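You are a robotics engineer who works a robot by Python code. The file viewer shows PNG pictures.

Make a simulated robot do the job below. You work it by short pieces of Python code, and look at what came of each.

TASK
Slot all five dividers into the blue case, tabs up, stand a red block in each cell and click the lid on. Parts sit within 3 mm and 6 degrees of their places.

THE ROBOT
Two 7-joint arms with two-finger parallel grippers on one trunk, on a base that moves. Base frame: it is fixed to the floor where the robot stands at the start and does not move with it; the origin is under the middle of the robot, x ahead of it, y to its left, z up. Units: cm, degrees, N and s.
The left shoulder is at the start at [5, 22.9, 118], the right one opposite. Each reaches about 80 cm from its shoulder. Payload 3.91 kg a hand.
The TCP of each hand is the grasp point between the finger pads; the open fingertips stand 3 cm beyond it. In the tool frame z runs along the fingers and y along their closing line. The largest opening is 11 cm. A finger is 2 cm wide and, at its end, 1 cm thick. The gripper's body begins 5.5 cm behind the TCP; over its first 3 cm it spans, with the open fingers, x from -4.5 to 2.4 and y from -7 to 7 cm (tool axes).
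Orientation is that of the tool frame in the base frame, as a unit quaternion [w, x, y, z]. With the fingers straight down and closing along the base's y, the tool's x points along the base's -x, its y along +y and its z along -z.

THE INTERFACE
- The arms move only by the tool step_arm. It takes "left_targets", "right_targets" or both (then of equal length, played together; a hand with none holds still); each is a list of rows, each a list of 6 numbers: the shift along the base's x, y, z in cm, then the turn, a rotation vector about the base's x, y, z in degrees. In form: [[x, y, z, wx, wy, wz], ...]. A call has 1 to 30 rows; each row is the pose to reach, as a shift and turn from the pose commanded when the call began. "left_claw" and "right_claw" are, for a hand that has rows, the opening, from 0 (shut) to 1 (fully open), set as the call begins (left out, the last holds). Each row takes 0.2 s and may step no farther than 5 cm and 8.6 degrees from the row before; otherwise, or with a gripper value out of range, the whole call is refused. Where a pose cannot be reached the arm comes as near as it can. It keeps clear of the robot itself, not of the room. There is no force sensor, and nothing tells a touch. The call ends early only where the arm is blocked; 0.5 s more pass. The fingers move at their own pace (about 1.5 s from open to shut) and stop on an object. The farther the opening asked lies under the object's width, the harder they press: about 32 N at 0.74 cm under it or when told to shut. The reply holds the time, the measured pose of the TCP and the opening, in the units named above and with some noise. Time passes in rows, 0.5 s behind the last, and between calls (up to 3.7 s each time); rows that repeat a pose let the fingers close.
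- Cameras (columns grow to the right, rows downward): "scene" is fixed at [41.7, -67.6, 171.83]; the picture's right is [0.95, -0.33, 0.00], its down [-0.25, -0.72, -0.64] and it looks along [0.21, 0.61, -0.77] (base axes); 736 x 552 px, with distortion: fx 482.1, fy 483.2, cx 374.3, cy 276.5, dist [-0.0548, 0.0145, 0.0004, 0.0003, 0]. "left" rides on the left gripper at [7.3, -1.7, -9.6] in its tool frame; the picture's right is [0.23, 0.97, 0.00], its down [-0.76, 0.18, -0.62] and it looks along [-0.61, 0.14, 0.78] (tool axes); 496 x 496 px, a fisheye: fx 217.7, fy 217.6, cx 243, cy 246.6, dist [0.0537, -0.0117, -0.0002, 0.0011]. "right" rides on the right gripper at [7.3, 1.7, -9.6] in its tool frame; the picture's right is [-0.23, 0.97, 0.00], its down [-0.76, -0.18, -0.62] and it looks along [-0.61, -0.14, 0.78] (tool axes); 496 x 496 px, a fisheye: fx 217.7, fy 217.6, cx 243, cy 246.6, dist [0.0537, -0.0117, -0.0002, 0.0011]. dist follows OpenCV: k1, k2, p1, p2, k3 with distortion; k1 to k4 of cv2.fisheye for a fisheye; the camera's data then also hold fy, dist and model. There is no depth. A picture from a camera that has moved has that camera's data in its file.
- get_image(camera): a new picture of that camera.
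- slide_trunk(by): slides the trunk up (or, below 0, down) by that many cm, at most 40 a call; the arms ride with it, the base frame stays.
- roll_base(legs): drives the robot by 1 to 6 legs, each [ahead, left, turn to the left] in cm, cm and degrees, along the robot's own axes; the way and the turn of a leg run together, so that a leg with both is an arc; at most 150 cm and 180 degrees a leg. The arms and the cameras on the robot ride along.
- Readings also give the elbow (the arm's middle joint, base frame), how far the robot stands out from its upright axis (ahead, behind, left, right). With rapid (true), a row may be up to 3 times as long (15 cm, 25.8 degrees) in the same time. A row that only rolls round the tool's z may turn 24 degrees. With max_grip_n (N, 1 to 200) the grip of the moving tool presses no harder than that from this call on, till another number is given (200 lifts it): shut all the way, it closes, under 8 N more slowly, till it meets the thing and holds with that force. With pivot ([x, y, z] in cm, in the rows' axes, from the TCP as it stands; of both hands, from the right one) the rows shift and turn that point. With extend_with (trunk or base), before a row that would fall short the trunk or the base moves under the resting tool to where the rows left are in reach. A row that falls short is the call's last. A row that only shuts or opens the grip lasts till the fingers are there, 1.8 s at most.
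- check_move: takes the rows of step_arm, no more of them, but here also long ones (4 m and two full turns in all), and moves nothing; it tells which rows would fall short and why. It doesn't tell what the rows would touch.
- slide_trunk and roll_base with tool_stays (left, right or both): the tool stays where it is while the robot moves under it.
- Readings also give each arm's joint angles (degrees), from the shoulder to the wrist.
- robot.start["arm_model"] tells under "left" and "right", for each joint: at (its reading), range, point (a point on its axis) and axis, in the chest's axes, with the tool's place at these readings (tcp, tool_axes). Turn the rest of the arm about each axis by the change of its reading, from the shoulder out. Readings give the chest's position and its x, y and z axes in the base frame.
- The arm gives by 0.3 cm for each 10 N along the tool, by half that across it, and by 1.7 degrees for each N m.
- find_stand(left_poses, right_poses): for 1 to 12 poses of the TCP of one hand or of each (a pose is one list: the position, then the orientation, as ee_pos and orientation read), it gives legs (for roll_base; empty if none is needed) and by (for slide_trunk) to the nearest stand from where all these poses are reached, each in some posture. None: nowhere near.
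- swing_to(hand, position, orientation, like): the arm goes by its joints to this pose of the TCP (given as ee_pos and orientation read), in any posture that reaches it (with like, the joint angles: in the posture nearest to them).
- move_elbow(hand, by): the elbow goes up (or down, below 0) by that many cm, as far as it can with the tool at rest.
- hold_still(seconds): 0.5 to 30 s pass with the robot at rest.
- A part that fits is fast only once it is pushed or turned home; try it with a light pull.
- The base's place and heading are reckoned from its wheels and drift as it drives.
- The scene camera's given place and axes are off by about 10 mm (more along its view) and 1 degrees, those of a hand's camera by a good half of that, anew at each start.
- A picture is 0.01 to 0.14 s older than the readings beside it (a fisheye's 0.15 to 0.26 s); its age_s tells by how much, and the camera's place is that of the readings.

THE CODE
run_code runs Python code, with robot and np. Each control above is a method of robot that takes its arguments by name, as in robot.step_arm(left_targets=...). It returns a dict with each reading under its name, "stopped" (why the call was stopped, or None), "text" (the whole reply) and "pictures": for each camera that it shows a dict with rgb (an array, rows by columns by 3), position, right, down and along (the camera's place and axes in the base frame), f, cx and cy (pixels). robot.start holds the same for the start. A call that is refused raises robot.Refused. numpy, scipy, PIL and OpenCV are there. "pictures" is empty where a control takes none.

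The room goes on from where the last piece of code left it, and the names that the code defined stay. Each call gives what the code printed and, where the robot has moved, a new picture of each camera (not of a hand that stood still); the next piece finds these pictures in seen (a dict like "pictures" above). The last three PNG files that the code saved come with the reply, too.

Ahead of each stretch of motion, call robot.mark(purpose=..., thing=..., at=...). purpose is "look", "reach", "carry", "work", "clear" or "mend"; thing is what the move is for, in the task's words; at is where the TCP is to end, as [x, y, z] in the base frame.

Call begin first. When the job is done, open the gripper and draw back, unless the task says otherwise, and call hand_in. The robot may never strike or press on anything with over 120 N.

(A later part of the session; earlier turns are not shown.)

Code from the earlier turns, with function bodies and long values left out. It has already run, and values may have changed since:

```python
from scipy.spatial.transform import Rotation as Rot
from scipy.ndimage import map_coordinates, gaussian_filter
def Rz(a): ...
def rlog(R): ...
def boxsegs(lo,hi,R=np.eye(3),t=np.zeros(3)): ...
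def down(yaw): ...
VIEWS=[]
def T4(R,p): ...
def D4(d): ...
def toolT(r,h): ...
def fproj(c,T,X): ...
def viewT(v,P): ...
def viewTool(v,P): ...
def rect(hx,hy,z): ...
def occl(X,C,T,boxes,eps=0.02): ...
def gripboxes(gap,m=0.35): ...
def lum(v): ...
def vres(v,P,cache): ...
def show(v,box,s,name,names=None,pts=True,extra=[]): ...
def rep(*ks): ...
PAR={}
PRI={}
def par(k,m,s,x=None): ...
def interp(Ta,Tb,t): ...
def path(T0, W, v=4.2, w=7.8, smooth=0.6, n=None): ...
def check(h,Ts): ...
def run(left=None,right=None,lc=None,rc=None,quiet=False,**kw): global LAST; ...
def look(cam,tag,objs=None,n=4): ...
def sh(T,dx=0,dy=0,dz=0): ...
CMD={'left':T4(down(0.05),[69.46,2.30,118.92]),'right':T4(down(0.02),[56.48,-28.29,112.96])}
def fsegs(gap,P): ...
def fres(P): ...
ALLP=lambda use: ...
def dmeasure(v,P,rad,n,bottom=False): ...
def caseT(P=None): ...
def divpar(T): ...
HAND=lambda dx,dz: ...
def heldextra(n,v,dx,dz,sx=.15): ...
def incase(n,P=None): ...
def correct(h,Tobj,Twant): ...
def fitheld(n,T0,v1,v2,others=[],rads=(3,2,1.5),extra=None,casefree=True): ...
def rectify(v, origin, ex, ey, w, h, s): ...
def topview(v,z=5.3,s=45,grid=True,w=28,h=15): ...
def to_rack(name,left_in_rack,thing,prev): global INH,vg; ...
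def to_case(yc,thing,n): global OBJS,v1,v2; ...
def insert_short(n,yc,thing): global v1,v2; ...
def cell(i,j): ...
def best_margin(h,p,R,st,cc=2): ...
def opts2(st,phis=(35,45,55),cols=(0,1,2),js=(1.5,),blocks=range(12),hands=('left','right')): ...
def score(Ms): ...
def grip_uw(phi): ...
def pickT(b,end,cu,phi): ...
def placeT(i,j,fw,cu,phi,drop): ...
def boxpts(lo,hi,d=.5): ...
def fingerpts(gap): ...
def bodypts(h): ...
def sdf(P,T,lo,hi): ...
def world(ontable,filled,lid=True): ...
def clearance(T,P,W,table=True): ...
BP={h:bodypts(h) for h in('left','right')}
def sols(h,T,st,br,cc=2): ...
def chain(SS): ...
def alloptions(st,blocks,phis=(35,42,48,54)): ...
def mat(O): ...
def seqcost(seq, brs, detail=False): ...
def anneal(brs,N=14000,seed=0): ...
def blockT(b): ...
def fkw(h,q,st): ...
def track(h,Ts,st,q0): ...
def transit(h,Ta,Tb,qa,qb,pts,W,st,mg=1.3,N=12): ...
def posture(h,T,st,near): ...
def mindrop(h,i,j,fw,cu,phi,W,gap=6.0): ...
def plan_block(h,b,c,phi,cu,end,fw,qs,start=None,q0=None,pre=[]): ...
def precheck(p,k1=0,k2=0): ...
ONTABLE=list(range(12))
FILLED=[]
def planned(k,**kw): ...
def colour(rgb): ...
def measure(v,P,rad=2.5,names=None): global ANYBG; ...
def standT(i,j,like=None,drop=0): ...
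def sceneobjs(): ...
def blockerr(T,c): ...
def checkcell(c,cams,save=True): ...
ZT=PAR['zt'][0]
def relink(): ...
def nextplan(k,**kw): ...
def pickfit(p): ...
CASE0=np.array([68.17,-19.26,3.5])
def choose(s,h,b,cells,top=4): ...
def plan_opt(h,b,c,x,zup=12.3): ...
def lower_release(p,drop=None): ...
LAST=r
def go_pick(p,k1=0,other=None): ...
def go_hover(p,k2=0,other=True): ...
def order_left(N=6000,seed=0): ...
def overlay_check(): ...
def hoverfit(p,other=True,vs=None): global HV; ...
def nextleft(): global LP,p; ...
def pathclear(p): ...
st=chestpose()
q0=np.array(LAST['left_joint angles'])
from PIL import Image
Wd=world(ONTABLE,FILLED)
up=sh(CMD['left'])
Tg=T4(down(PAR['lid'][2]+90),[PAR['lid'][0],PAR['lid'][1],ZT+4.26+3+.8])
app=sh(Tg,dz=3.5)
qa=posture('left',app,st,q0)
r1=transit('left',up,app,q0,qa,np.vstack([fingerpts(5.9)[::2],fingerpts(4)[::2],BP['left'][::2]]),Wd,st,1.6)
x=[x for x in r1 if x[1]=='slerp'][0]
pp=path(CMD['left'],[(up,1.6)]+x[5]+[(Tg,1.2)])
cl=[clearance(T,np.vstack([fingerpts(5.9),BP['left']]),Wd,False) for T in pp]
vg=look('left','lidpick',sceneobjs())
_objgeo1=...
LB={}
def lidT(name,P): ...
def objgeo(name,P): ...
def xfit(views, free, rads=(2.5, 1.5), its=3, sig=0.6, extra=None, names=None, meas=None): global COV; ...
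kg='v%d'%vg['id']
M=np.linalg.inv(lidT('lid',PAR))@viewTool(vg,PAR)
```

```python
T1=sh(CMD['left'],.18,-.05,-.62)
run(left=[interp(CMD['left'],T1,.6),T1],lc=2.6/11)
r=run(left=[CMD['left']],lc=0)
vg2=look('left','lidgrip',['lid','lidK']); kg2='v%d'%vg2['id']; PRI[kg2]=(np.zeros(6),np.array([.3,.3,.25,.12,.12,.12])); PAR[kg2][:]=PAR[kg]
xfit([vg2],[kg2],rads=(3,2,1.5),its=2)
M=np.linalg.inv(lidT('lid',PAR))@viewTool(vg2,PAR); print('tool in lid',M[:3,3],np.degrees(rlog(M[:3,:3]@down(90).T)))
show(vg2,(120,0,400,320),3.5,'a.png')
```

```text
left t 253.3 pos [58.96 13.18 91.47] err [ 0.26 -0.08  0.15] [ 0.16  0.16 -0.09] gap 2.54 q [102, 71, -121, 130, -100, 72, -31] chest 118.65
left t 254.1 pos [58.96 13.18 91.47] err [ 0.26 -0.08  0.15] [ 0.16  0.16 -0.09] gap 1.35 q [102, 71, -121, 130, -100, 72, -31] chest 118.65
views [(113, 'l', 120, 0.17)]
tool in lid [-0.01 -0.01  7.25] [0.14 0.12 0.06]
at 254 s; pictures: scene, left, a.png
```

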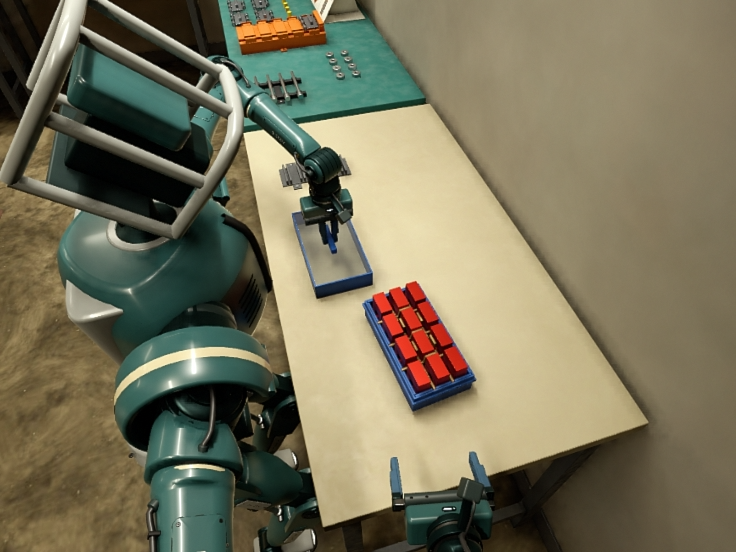

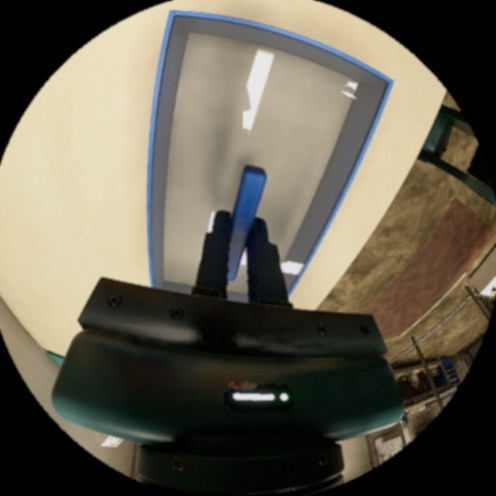

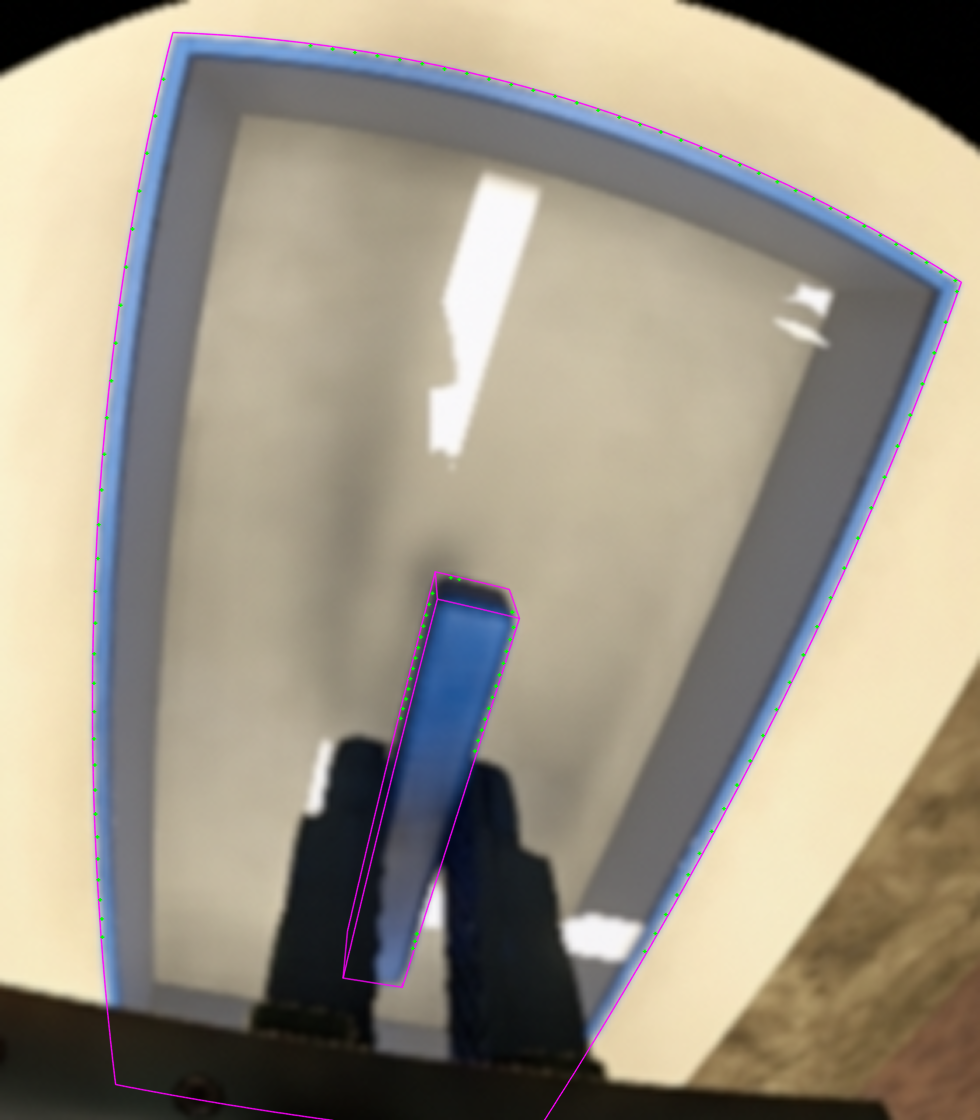

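```python
INH=np.linalg.inv(viewTool(vg2,PAR))@lidT('lid',PAR)
def lidwant(z): return T4(Rz(CASE0[2]),[CASE0[0],CASE0[1],ZT+z])
def toolfor(z): 
    T=lidwant(z)@np.linalg.inv(INH); return T4(down(CASE0[2]+90),T[:3,3]+[.15,-.05,-.05])
T0=CMD['left']; top=toolfor(9.6); hov=toolfor(6.4)
mid=interp(sh(T0,dz=top[2,3]-T0[2,3]),top,.12)
pp=path(T0,[(sh(T0,dz=4),2.0),(mid,3),(top,3.6),(hov,1.0)])
hx,hy,H=PAR['ldim'][:3]
SK=np.array([np.array(a)+(np.array(b)-np.array(a))*t for a,b in rect(hx-.3,hy-.3,0)+rect(hx,hy,0) for t in np.linspace(0,1,40)]); SK=SK@INH[:3,:3].T+INH[:3,3]
Wc=[w for w in world([],FILLED) if not any(isinstance(x,str) and x in('lid','handle') for x in w)]
dense=[interp(a,b,t) for a,b in zip([T0]+pp[:-1],pp) for t in(.33,.66,1)]
cl=[clearance(T,SK,Wc,False) for T in dense]; print(len(pp),[(round(c[0],1),c[1]) for c in cl[::2]],min(cl))
t=check('left',pp); print(t)
assert 'every row' in t and min(cl)[0]>.8
robot.mark(purpose='carry',thing='lid',at=toolfor(4.0)[:3,3].round(1).tolist())
run(left=pp)
objs=[o for o in sceneobjs() if o!='lid']
LB['lidH']=toolT(LAST,'left')@INH; par('lidH',np.zeros(6),[1,1,1,3,3,3])
V1=[look(c,'lidhov',objs+['lidH']) for c in('left','right','scene')]
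Image.fromarray(V1[0]['rgb'][0:320,110:410]).resize((300*4,320*4),Image.BICUBIC).save('a.png')
Image.fromarray(V1[1]['rgb'][40:195,175:335]).resize((160*7,155*7),Image.BICUBIC).save('b.png')
```

```text
18 [(np.float64(6.8), 'case'), (np.float64(6.8), 'case'), (np.float64(6.8), 'case'), (np.float64(6.6), 'case'), (np.float64(6.3), 'case'), (np.float64(5.7), 'case'), (np.float64(5.1), 'rim'), (np.float64(4.4), 'cell13'), (np.float64(2.9), 'cell13'), (np.float64(1.7), 'cell13'), (np.float64(1.7), 'cell03'), (np.float64(1.7), 'cell03'), (np.float64(1.7), 'cell23'), (np.float64(1.7), 'cell23'), (np.float64(1.7), 'cell23'), (np.float64(1.6), 'cell23'), (np.float64(1.6), 'cell23'), (np.float64(1.6), 'cell23'), (np.float64(1.6), 'cell00'), (np.float64(1.6), 'cell00'), (np.float64(1.4), 'cell00'), (np.float64(1.2), 'cell00'), (np.float64(1.0), 'cell03'), (np.float64(0.9), 'cell23'), (np.float64(0.9), 'cell23'), (np.float64(0.9), 'cell23'), (np.float64(0.9), 'cell23')] (np.float64(0.8641136832961838), 'cell23')
every row is in reach
left t 258.0 pos [ 68.14 -19.4   97.63] err [ 0.2  -0.21  0.15] [-0.01  0.32 -0.01] gap 1.35 q [101, 5, -107, 90, -78, 75, -5] chest 118.27
at 258 s; pictures: scene, left, a.png, b.png
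```

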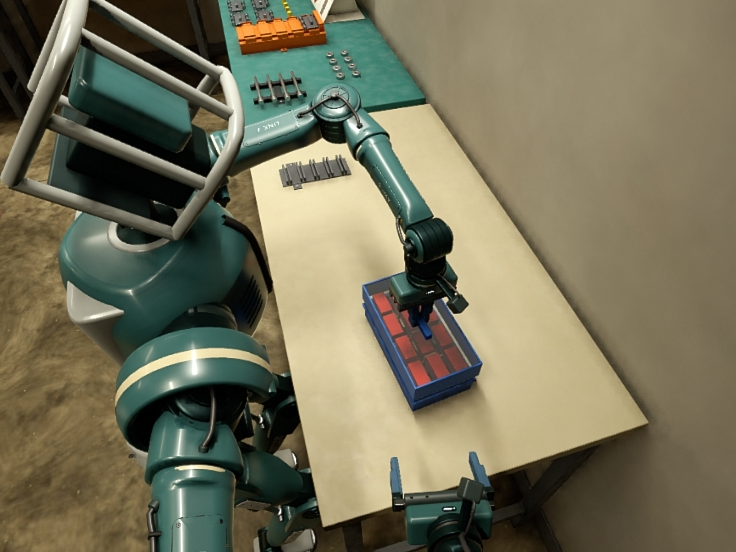

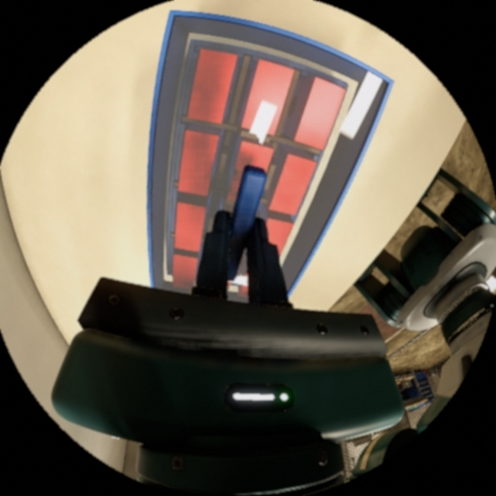

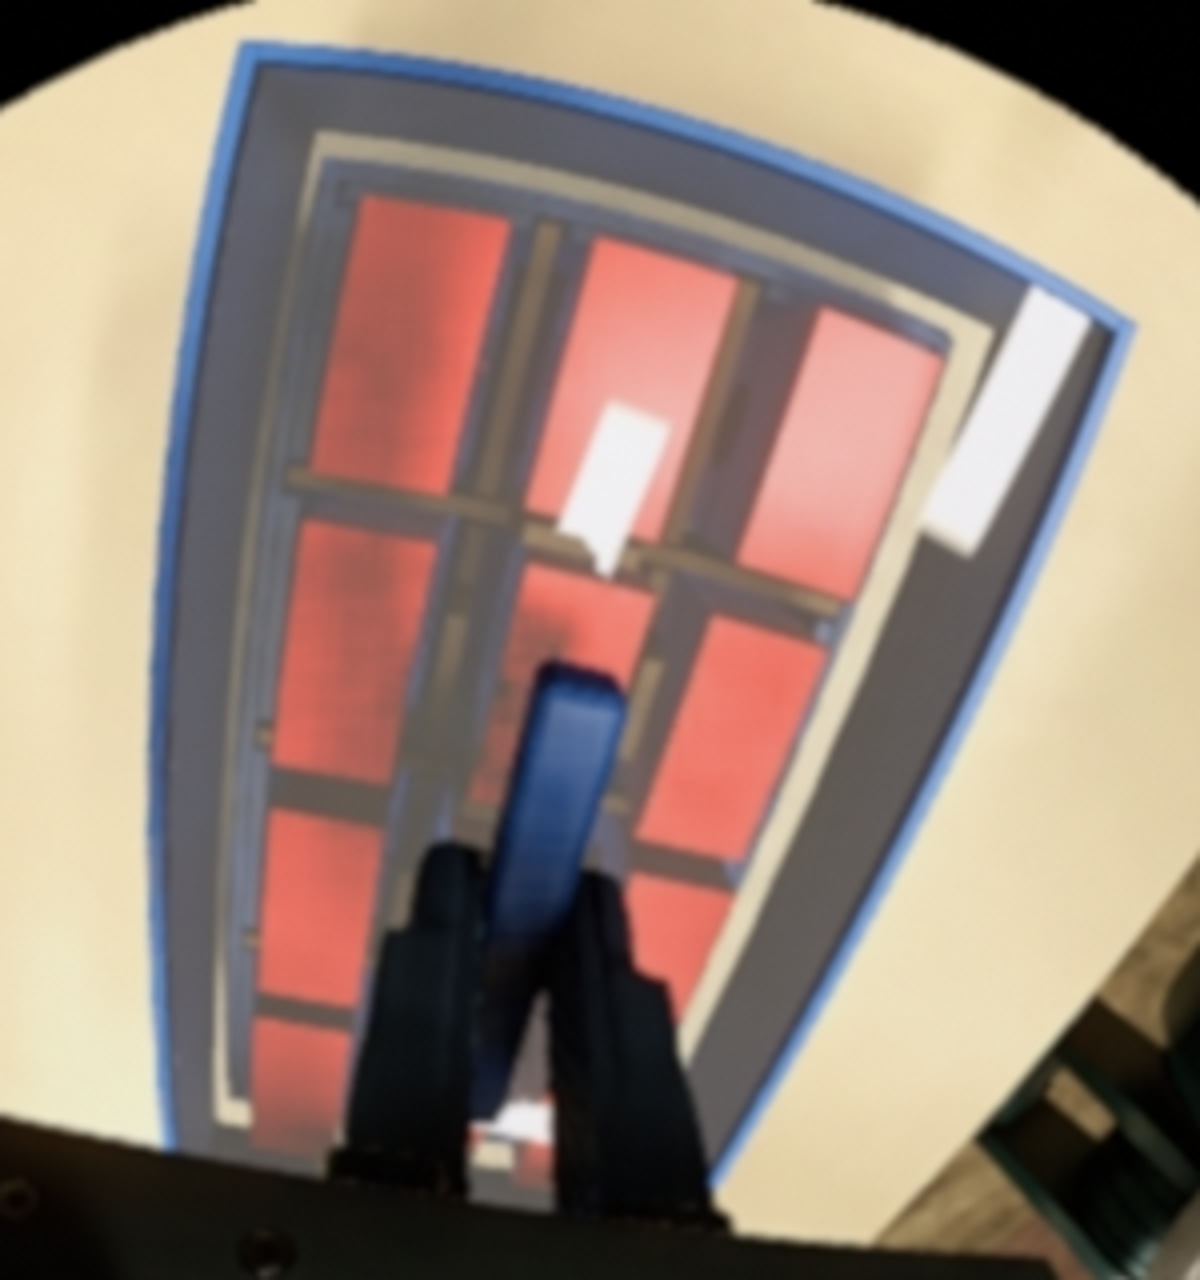

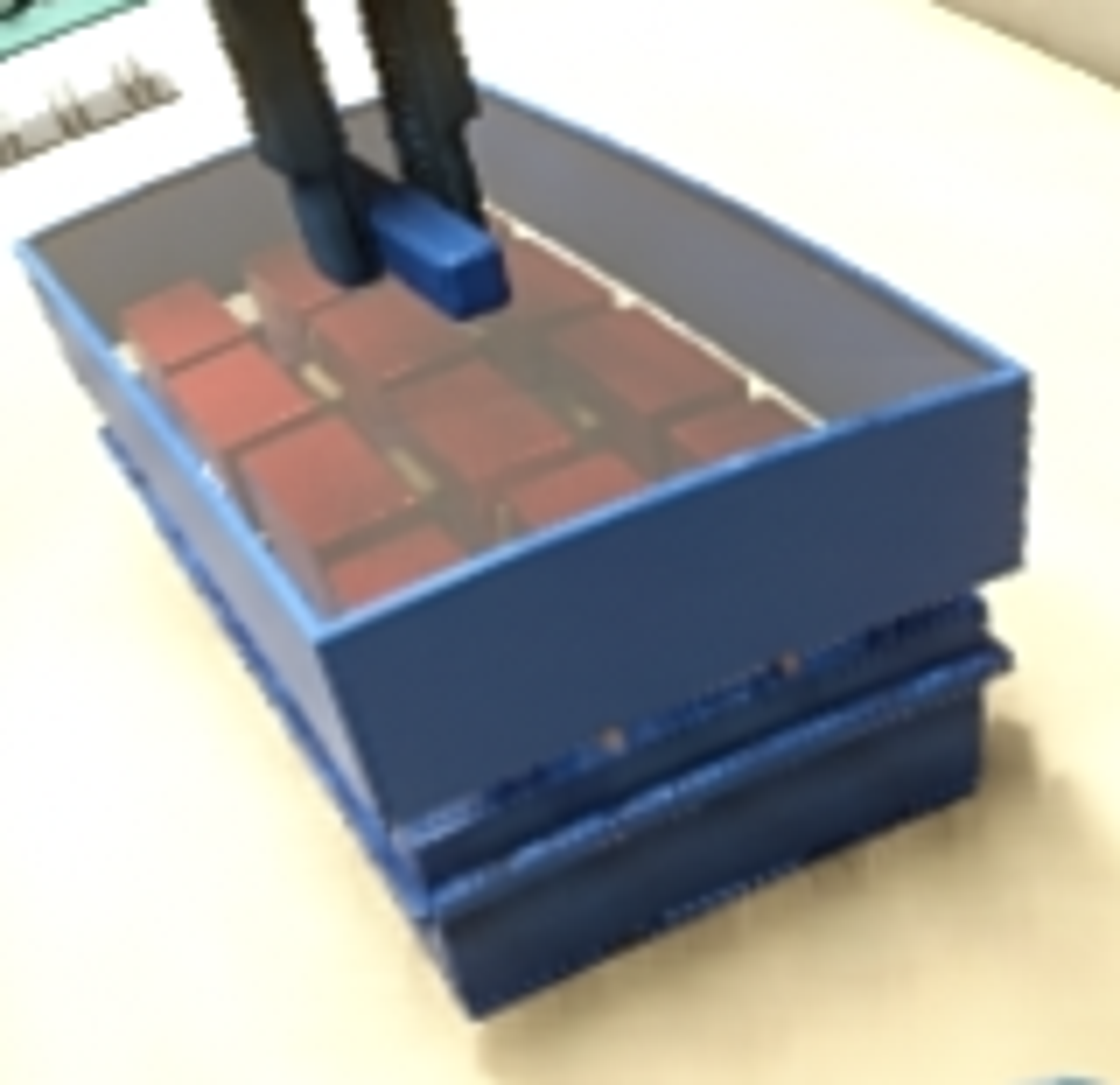

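```python
par('lwall',[.28],[.1]) if 'lwall' not in PAR else None
if '_objgeo2' not in globals(): _objgeo2=objgeo
def objgeo(name,P):
    if name.startswith('lid') and name.endswith('I'):
        hx,hy=P['ldim'][:2]-P['lwall'][0]; return lidT(name[:-1],P),np.array(rect(hx,hy,0)),'ssss',[]
    if name=='caseL':
        c=P['cdim']; o=P['case']; return T4(Rz(o[2]),[o[0],o[1],P['zt'][0]]),np.array(rect(c[3],c[4],c[6])),'ssss',[]
    return _objgeo2(name,P)
from scipy.ndimage import gaussian_filter1d as g1
def edges(v,P,n,bright_out,rad,occ=()):
    T=viewT(v,P); C=T[:3,3]; Y=lum(v); To,S_,K,_=objgeo(n,P); Sw=S_@To[:3,:3].T+To[:3,3]
    si=np.repeat(np.arange(len(Sw)),50); tt=np.tile(np.linspace(.03,.97,50),len(Sw)); dv=Sw[si,1]-Sw[si,0]; X=Sw[si,0]+tt[:,None]*dv
    u=fproj(v,T,X); tg=fproj(v,T,X+dv*1e-3)-u; tg/=np.linalg.norm(tg,axis=1)[:,None]; nr=np.c_[-tg[:,1],tg[:,0]]
    out=np.cross(dv,To[:3,2]); out/=np.linalg.norm(out,axis=1)[:,None]; so=np.sign(((fproj(v,T,X+out*.05)-u)*nr).sum(1))*(1 if bright_out else -1)
    ok=~occl(X,C,viewTool(v,P),gripboxes(1.4,.5))
    for o in occ:
        T2,_,_,b2=objgeo(o,P); ok&=~occl(X,C,T2,b2,eps=-.12)
    s=np.arange(-rad-3,rad+3.01,.25); pr=0
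    for a in(-1,0,1):
        q=u[:,None]+nr[:,None]*s[None,:,None]+a*tg[:,None]; pr=pr+map_coordinates(Y,[q[...,1],q[...,0]],order=1,mode='nearest')/3
    gr=g1(pr,2.4,axis=1,order=1,mode='nearest')*4*so[:,None]; j=(gr*(np.abs(s)<=rad)).argmax(1).clip(1,len(s)-2); I=np.arange(len(j))
    a,b,c=gr[I,j-1],gr[I,j],gr[I,j+1]; off=s[j]+.125*(a-c)/np.minimum(a-2*b+c,-1e-6); ok&=(b>=a)&(b>=c)&(b>4)&(pr.max(1)<225)
    return dict(n=n,si=si[ok],t=tt[ok],u=(u+nr*off[:,None])[ok],nr=nr[ok],sg=so[ok]*.4,w=np.ones(ok.sum()))
CB=['blkC%d%d'%c for c in FILLED]
def meas2(v,P,rad,names):
    if v['cam']=='left':
        o=v['objs']; v['objs']=['lidH']; m=measure(v,P,rad); v['objs']=o
        m.append(edges(v,P,'lidHI',False,rad,CB+['lidHK']))
        if v.get('ledge',True): m.append(edges(v,P,'caseL',True,rad,CB+['lidHK']))
        return m
    return measure(v,P,rad,['lidH','case'])
def lidrep():
    M=np.linalg.inv(objgeo('case',PAR)[0])@lidT('lidH',PAR); print('lid in case',M[:3,3],np.degrees(rlog(M[:3,:3])),'sd',COV.get('lidH'))
    return M
for v in V1: PRI['v%d'%v['id']]=(np.zeros(6),np.array([.25,.25,.2,.1,.1,.1]))
PAR['case'][:]=CASE0; vl,vr,vsn=V1
PAR['v%d'%vr['id']][:]=PAR['v%d'%HV[1]['id']]
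PAR['v%d'%vl['id']][:]=[-.2,.3,.1,0,0,0]
LB['lidH']=viewTool(vl,PAR)@INH; PAR['lidH'][:]=0
def exl(P,v=None):
    M=np.linalg.inv(viewTool(v or vl,P)@INH)@lidT('lidH',P); return np.r_[M[:3,3]/[.05,.05,.1],np.degrees(rlog(M[:3,:3]))/[.5,.3,.3]]
free=['v%d'%vl['id'],'v%d'%vr['id'],'lidH','lwall']
xfit([vl,vr],free,rads=(4,3,2,1.5),its=2,extra=exl,meas=meas2); rep(*free); lidrep()
print('tool-cmd',viewTool(vl,PAR)[:3,3]-CMD['left'][:3,3])
for v in V1: v['objs']=['case','lidH']+CB
vl['objs']=['caseL','lidHI']+CB; show(vl,(110,0,410,320),4,'a.png'); vl['objs']=['case','lidH']+CB
show(vr,(175,40,335,195),7,'b.png',names=['case','lidH']); show(vsn,(350,265,495,420),7,'c.png',names=['case','lidH'])
```

```text
views [(114, 'l', 289, 0.15), (115, 'r', 109, 0.16)]
v114 [-0.01, 0.38, -0.09, 0.02, 0.02, -0.02] +- [0.02, 0.02, 0.05, 0.1, 0.09, 0.06]
v115 [0.0, -0.43, -0.15, 0.04, -0.02, 0.02] +- [0.05, 0.05, 0.07, 0.08, 0.09, 0.08]
lidH [-0.08, -0.17, 0.22, 0.11, -0.03, -0.01] +- [0.02, 0.01, 0.05, 0.14, 0.17, 0.08]
lwall [0.29] +- [0.01]
lid in case [-0.05 -0.26  6.51] [-0.    0.03 -0.25] sd [0.02 0.01 0.05 0.14 0.17 0.08]
tool-cmd [-0.17 -0.21  0.14]
at 258 s; pictures: a.png, b.png, c.png
```

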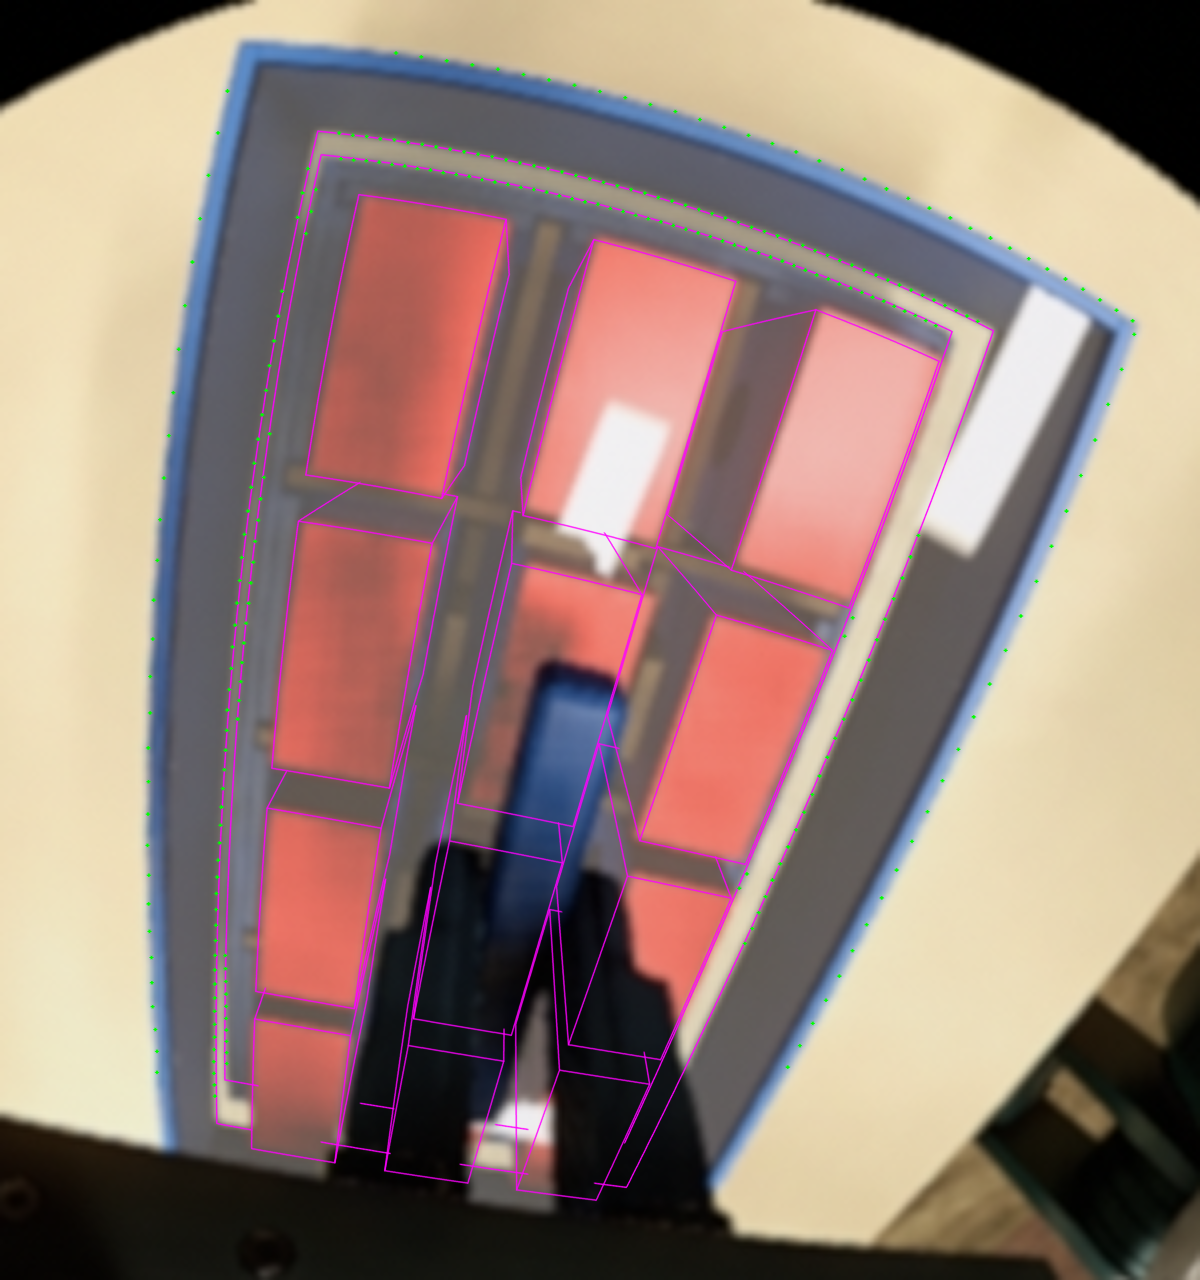

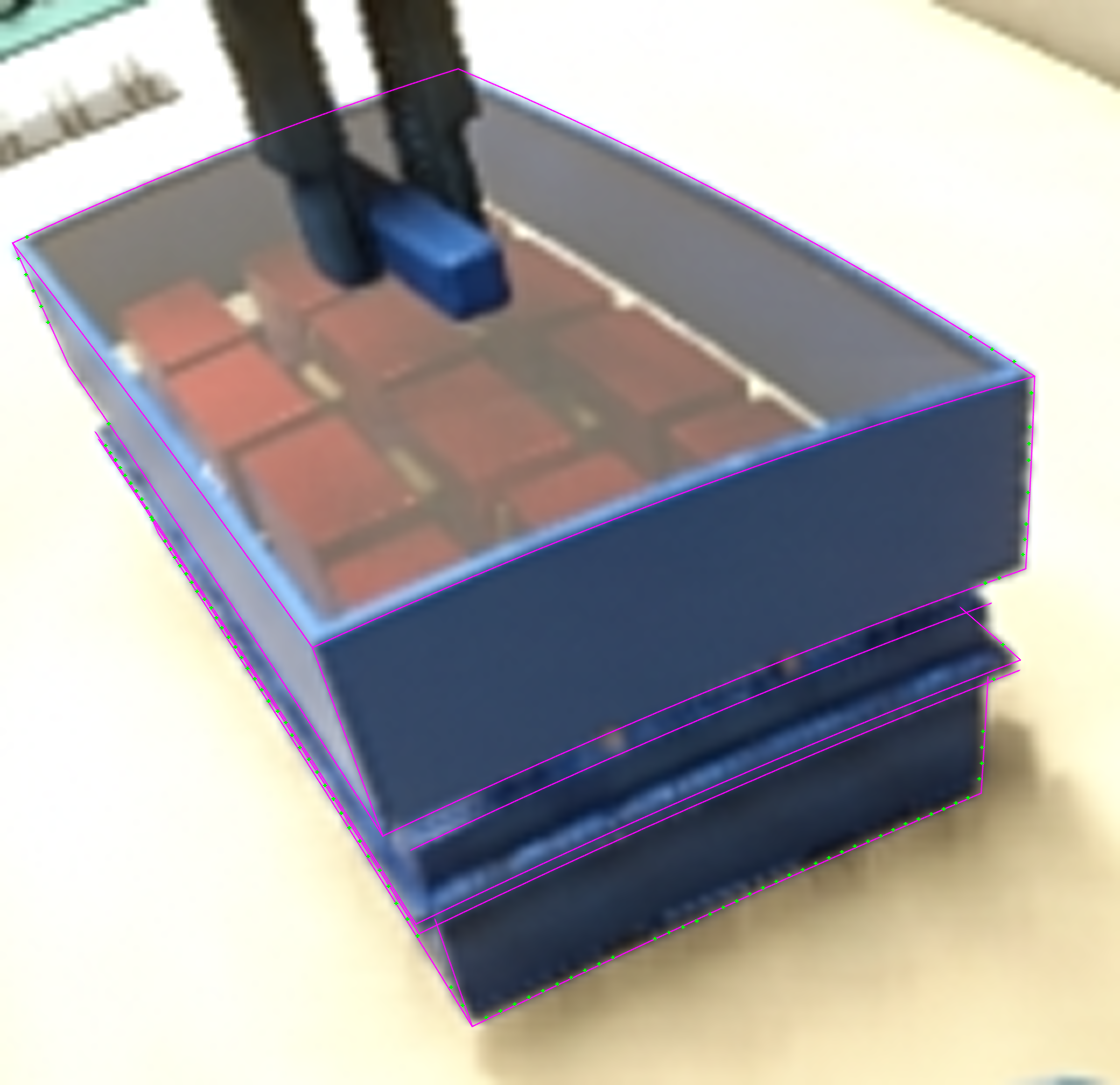

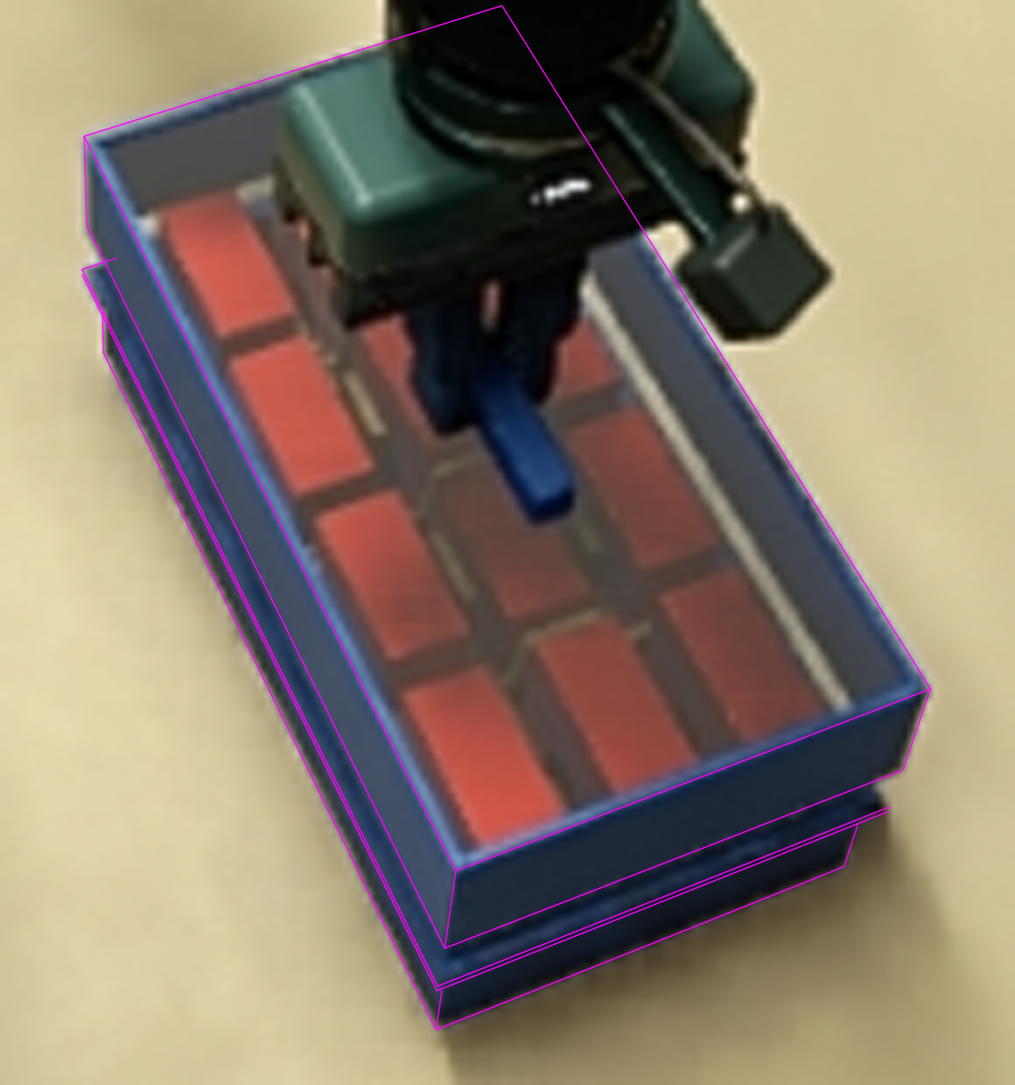

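```python
def lidmove(z,gain=1.,tilt=0.):
    Tl=lidT('lidH',PAR); M=np.linalg.inv(objgeo('case',PAR)[0])@Tl; rv=rlog(M[:3,:3]); Rc=objgeo('case',PAR)[0][:3,:3]
    d=Rc@np.array([-M[0,3]*gain,-M[1,3]*gain,z-M[2,3]]); w=Rc@np.array([-rv[0]*tilt,-rv[1]*tilt,-rv[2]*gain])
    T=CMD['left'].copy(); Rw=Rot.from_rotvec(w).as_matrix(); arm=T[:3,3]-Tl[:3,3]; arm[:2]=0
    T[:3,:3]=Rw@T[:3,:3]; T[:3,3]+=d+Rw@arm-arm; return T
def lidfit(ledge=True,tag='lid'):
    global V1,vl,vr,vsn
    old=V1; oT=old[0]['T']; oL=lidT('lidH',PAR); inh=np.linalg.inv(viewTool(old[0],PAR))@oL
    V1=[look(c,tag,['case','lidH']+CB) for c in('left','right','scene')]; vl,vr,vsn=V1; vl['ledge']=ledge
    for v,o in zip(V1[:2],old[:2]): PAR['v%d'%v['id']][:]=PAR['v%d'%o['id']]; PRI['v%d'%v['id']]=(PAR['v%d'%o['id']].copy(),np.array([.15,.15,.15,.07,.07,.07]))
    LB['lidH']=viewTool(vl,PAR)@inh; PAR['lidH'][:]=0
    free=['v%d'%vl['id'],'v%d'%vr['id'],'lidH']
    xfit([vl,vr],free,rads=(2.5,2,1.5),its=2,extra=exl,meas=meas2); M=lidrep()
    I=np.linalg.inv(viewTool(vl,PAR)@INH)@lidT('lidH',PAR); print('slip',I[:3,3],np.degrees(rlog(I[:3,:3])),'tool-cmd',viewTool(vl,PAR)[:3,3]-CMD['left'][:3,3])
    vl['objs']=['caseL','lidHI']; show(vl,(110,0,410,320),4,'a.png'); vl['objs']=['case','lidH']+CB
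    show(vr,(175,40,335,195),7,'b.png',names=['case','lidH']); show(vsn,(350,265,495,420),7,'c.png',names=['case','lidH']); return M
T=lidmove(5.65)
run(left=[interp(CMD['left'],T,.6),T])
M=lidfit()
```

```text
left t 258.7 pos [ 68.27 -19.13  96.59] err [ 0.3  -0.2  -0.03] [0.16 0.17 0.06] gap 1.35 q [101, 6, -107, 90, -79, 74, -5] chest 118.27
views [(117, 'l', 209, 0.27), (118, 'r', 96, 0.14)]
lid in case [ 0.06 -0.1   5.6 ] [0.03 0.04 0.45] sd [0.02 0.02 0.05 0.14 0.17 0.08]
slip [-0.02  0.02  0.02] [0.06 0.05 0.07] tool-cmd [-0.09 -0.32  0.09]
at 259 s; pictures: scene, left, a.png, b.png, c.png
```

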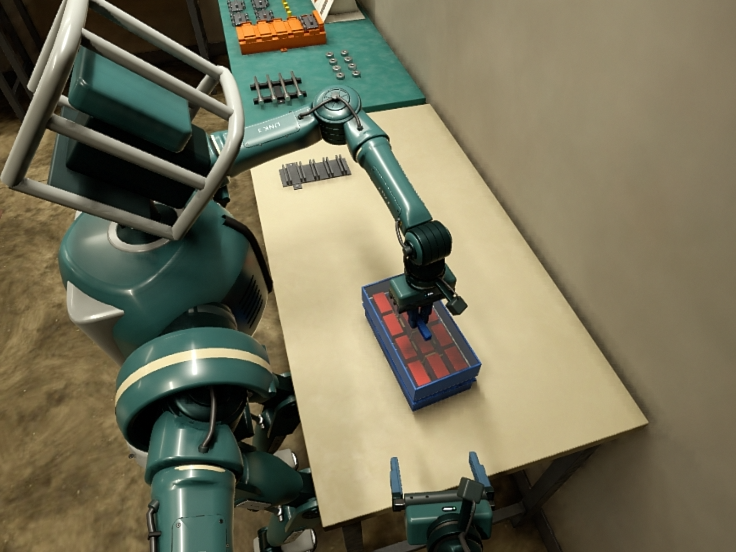

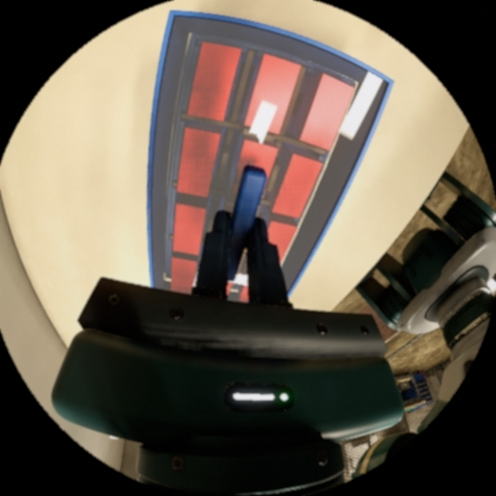

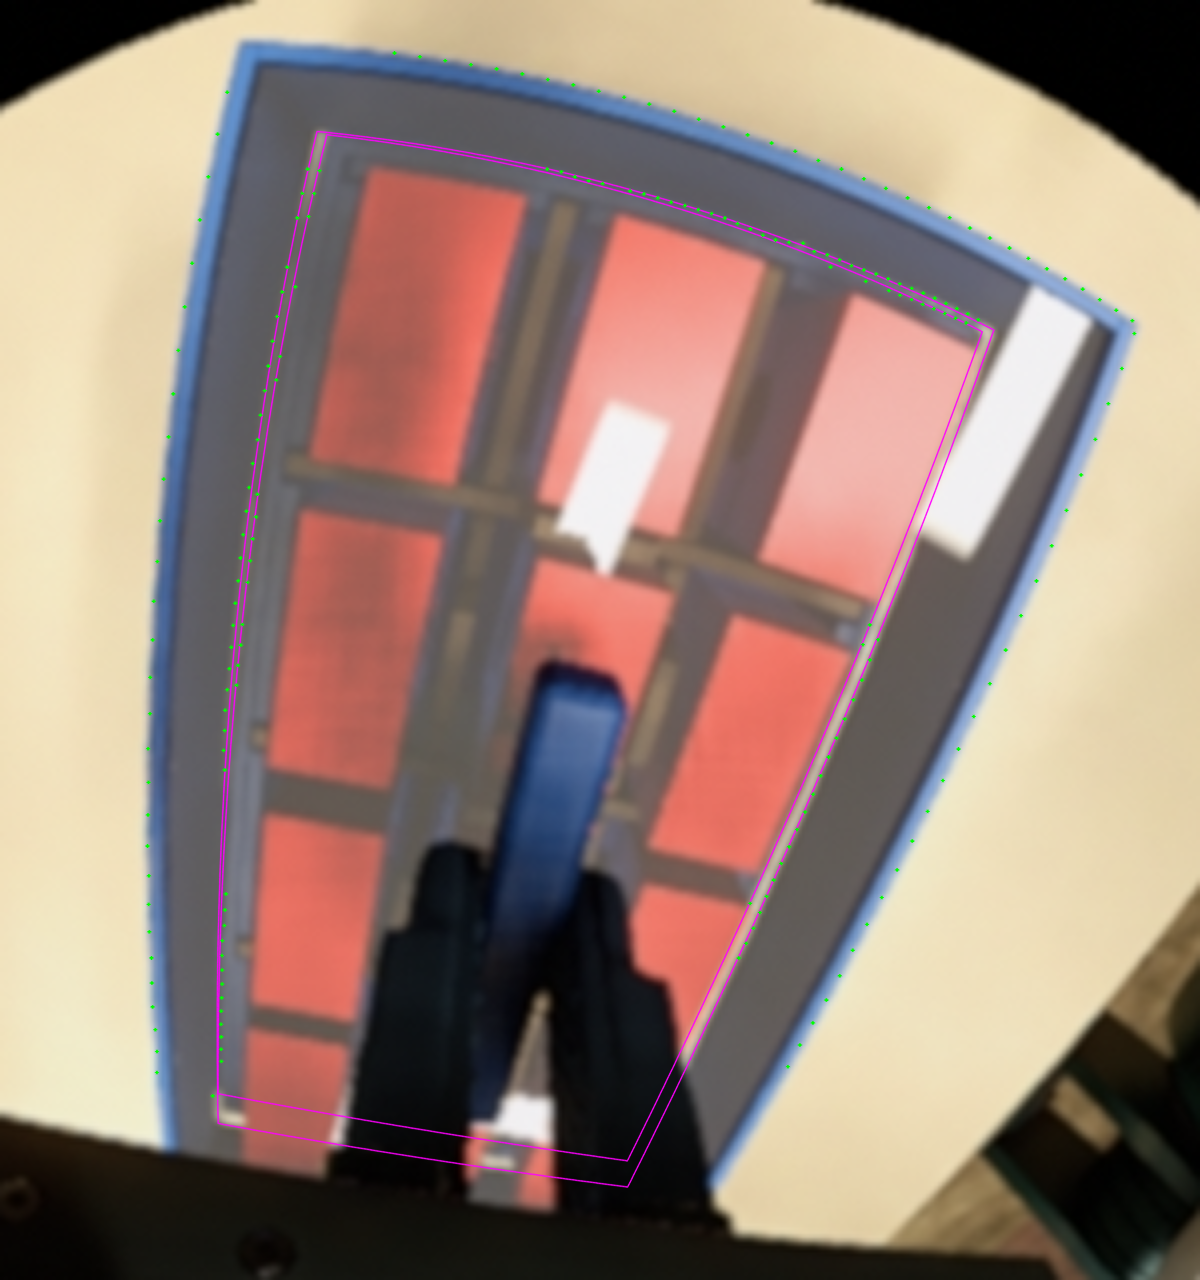

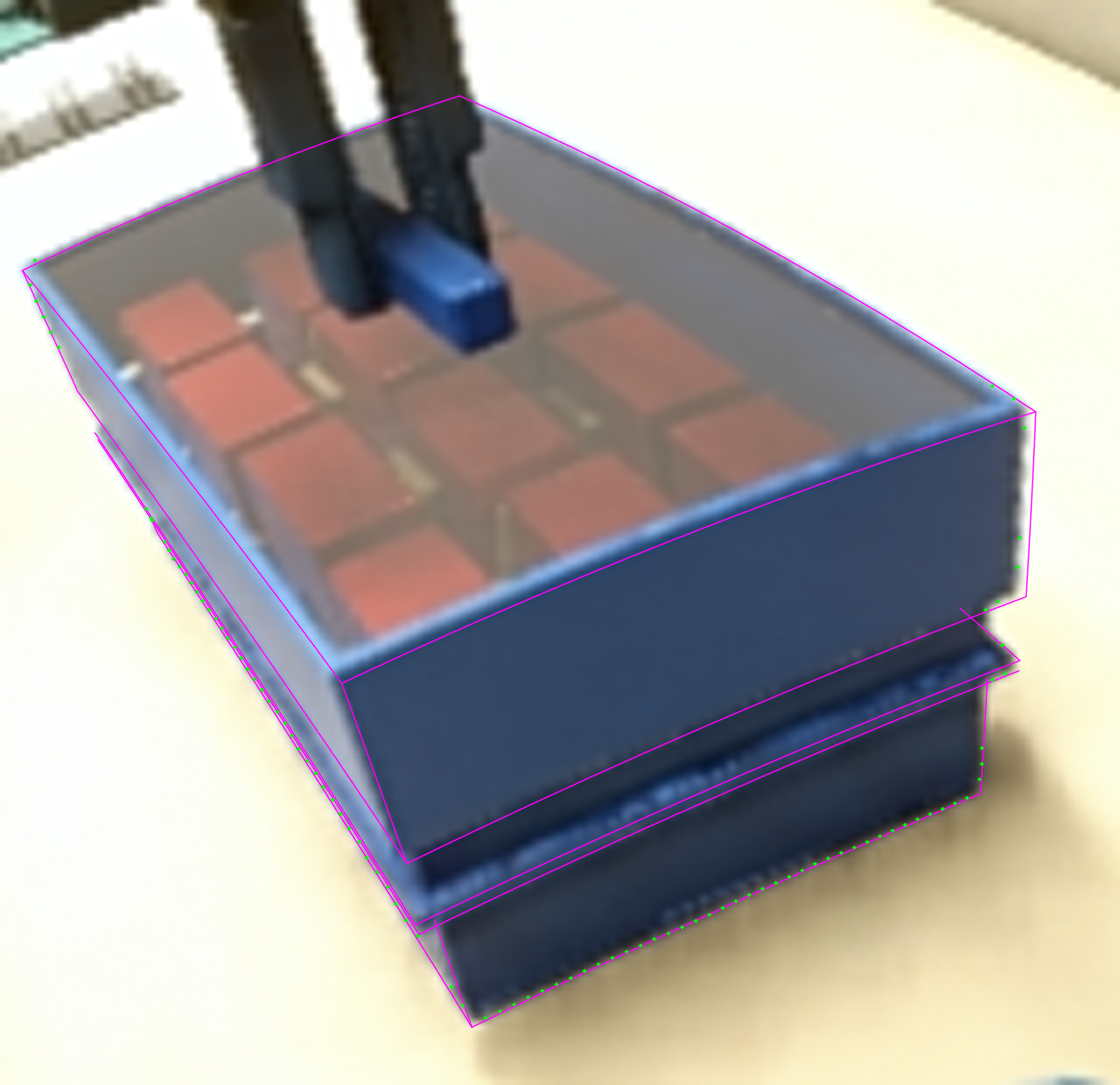

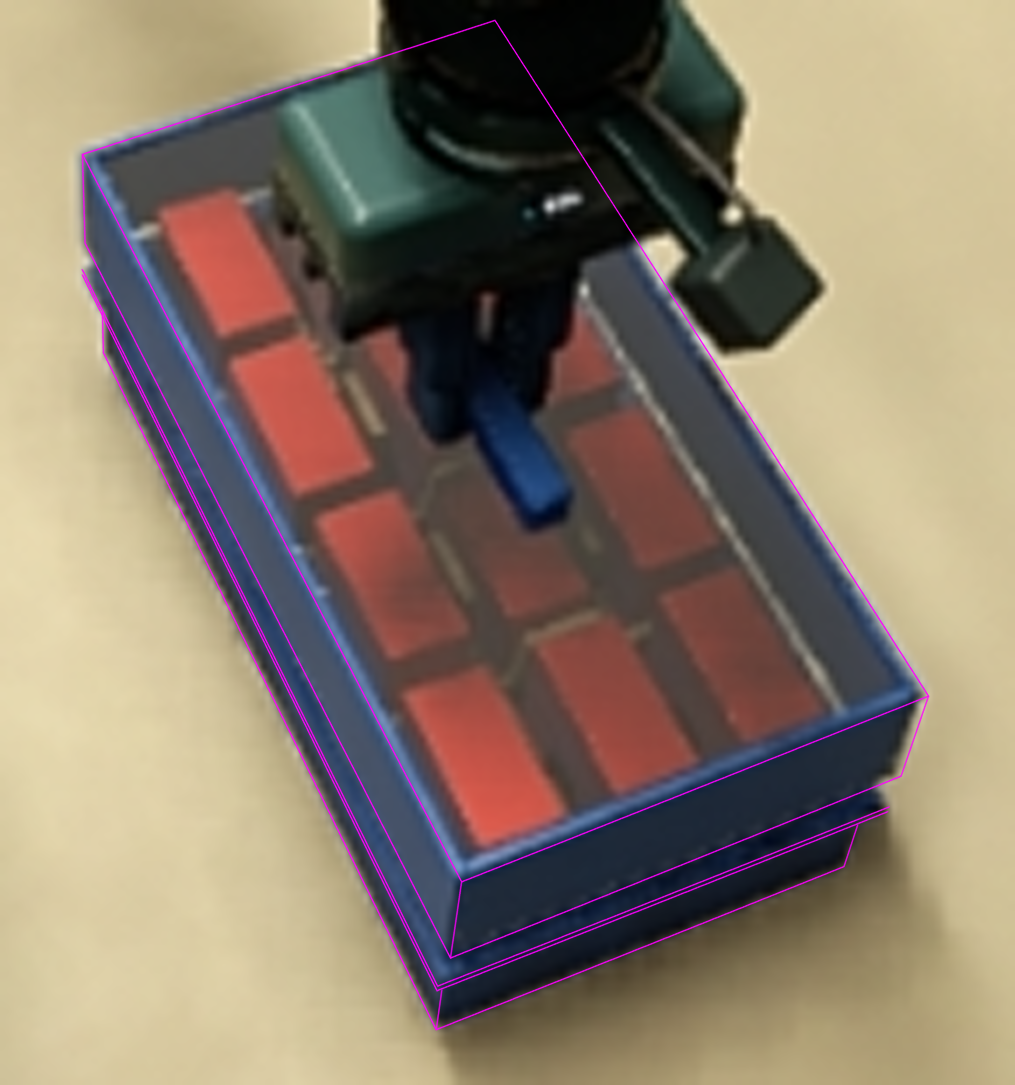

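```python
if '_objgeo3' not in globals(): _objgeo3=objgeo
def objgeo(name,P):
    if name.startswith('top'):
        i,j=int(name[3]),int(name[4]); o=P[name]; Tc=_objgeo3('case',P)[0]
        return Tc@T4(Rz(o[2]),[(i-1)*3.9+o[0],(j-1.5)*5.9+o[1],7.88]),np.array(rect(*P['tdim'],0)),'ssss',[]
    return _objgeo3(name,P)
TOPS=['top%d%d'%(i,j) for i in range(3) for j in range(4)]
for n in TOPS: par(n,np.zeros(3),[.2,.2,2])
par('tdim',[1.21,2.5],[.1,.1])
def redges(v,P,n,rad):
    Y0=lum(v); f=v['rgb'].astype(np.float32); v['Y']=np.clip(f[...,0]-f[...,2],0,200)
    m=edges(v,P,n,False,rad,['lidHK']); v['Y']=Y0
    br=np.minimum.reduce([map_coordinates(f[...,k],[m['u'][:,1],m['u'][:,0]],order=1) for k in range(3)]); ok=(br<175)&(np.arange(len(br))%3==0)
    return {k:(x if k=='n' else x[ok]*(0 if k=='sg' else 1)) for k,x in m.items()}
def meas3(v,P,rad,names):
    if v['cam']=='left':
        o=v['objs']; v['objs']=['lidH']; m=measure(v,P,rad); v['objs']=o
        return m+[x for x in(redges(v,P,n,rad) for n in TOPS) if len(x['t'])>3]
    return measure(v,P,rad,['lidH','case'])
v114=[v for v in VIEWS if v['id']==114][0]
def mtop(v,P,rad,names): return [x for x in(redges(v,P,n,rad) for n in TOPS) if len(x['t'])>3]
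keep=(LB['lidH'].copy(),PAR['lidH'].copy())
LB['lidH']=viewTool(v114,PAR)@INH; PAR['lidH'][:]=0
xfit([v114],TOPS+['tdim'],rads=(3,2,1.5),its=2,meas=mtop); rep(*TOPS,'tdim')
LB['lidH'],PAR['lidH'][:]=keep
PAR['v%d'%vl['id']][:]=PAR['v114']; LB['lidH']=viewTool(vl,PAR)@INH; PAR['lidH'][:]=0
free=['v%d'%vl['id'],'v%d'%vr['id'],'lidH']
xfit([vl,vr],free,rads=(3,2,1.5),its=2,extra=exl,meas=meas3); M=lidrep(); rep(*free)
vl['objs']=['lidHI']+TOPS; show(vl,(110,0,410,320),4,'a.png'); vl['objs']=['case','lidH']+CB
show(vr,(175,40,335,195),7,'b.png',names=['case','lidH']); show(vsn,(350,265,495,420),7,'c.png',names=['case','lidH'])
```

```text
views [(114, 'l', 432, 0.16)]
top00 [-0.04, -0.13, -0.55] +- [0.01, 0.01, 0.33]
top01 [0.1, -0.01, -0.43] +- [0.01, 0.01, 0.37]
top02 [-0.08, -0.11, 0.29] +- [0.06, 0.02, 1.44]
top03 [0.0, 0.0, 0.0] +- [0.2, 0.2, 2.0]
top10 [-0.02, -0.09, -0.46] +- [0.01, 0.01, 0.3]
top11 [-0.27, -0.08, -0.36] +- [0.01, 0.01, 0.44]
top12 [0.0, 0.0, 0.0] +- [0.2, 0.2, 2.0]
top13 [0.0, 0.0, 0.0] +- [0.2, 0.2, 2.0]
top20 [-0.07, -0.02, -0.16] +- [0.01, 0.01, 0.26]
top21 [-0.04, -0.09, -0.52] +- [0.01, 0.01, 0.3]
top22 [-0.06, 0.01, -0.28] +- [0.01, 0.01, 0.46]
top23 [0.01, -0.1, 0.45] +- [0.03, 0.04, 1.1]
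tdim [1.24, 2.49] +- [0.0, 0.0]
views [(117, 'l', 510, 0.18), (118, 'r', 96, 0.14)]
lid in case [0.03 0.   5.63] [-0.19  0.22  0.25] sd [0.01 0.01 0.02 0.16 0.23 0.07]
v117 [-0.02, 0.44, -0.2, 0.04, 0.04, 0.04] +- [0.01, 0.01, 0.01, 0.06, 0.06, 0.03]
v118 [0.02, -0.41, -0.17, 0.03, -0.02, 0.04] +- [0.04, 0.04, 0.07, 0.06, 0.07, 0.06]
lidH [-0.07, -0.0, 0.08, -0.17, 0.22, -0.11] +- [0.01, 0.01, 0.02, 0.16, 0.23, 0.07]
at 259 s; pictures: a.png, b.png, c.png
```

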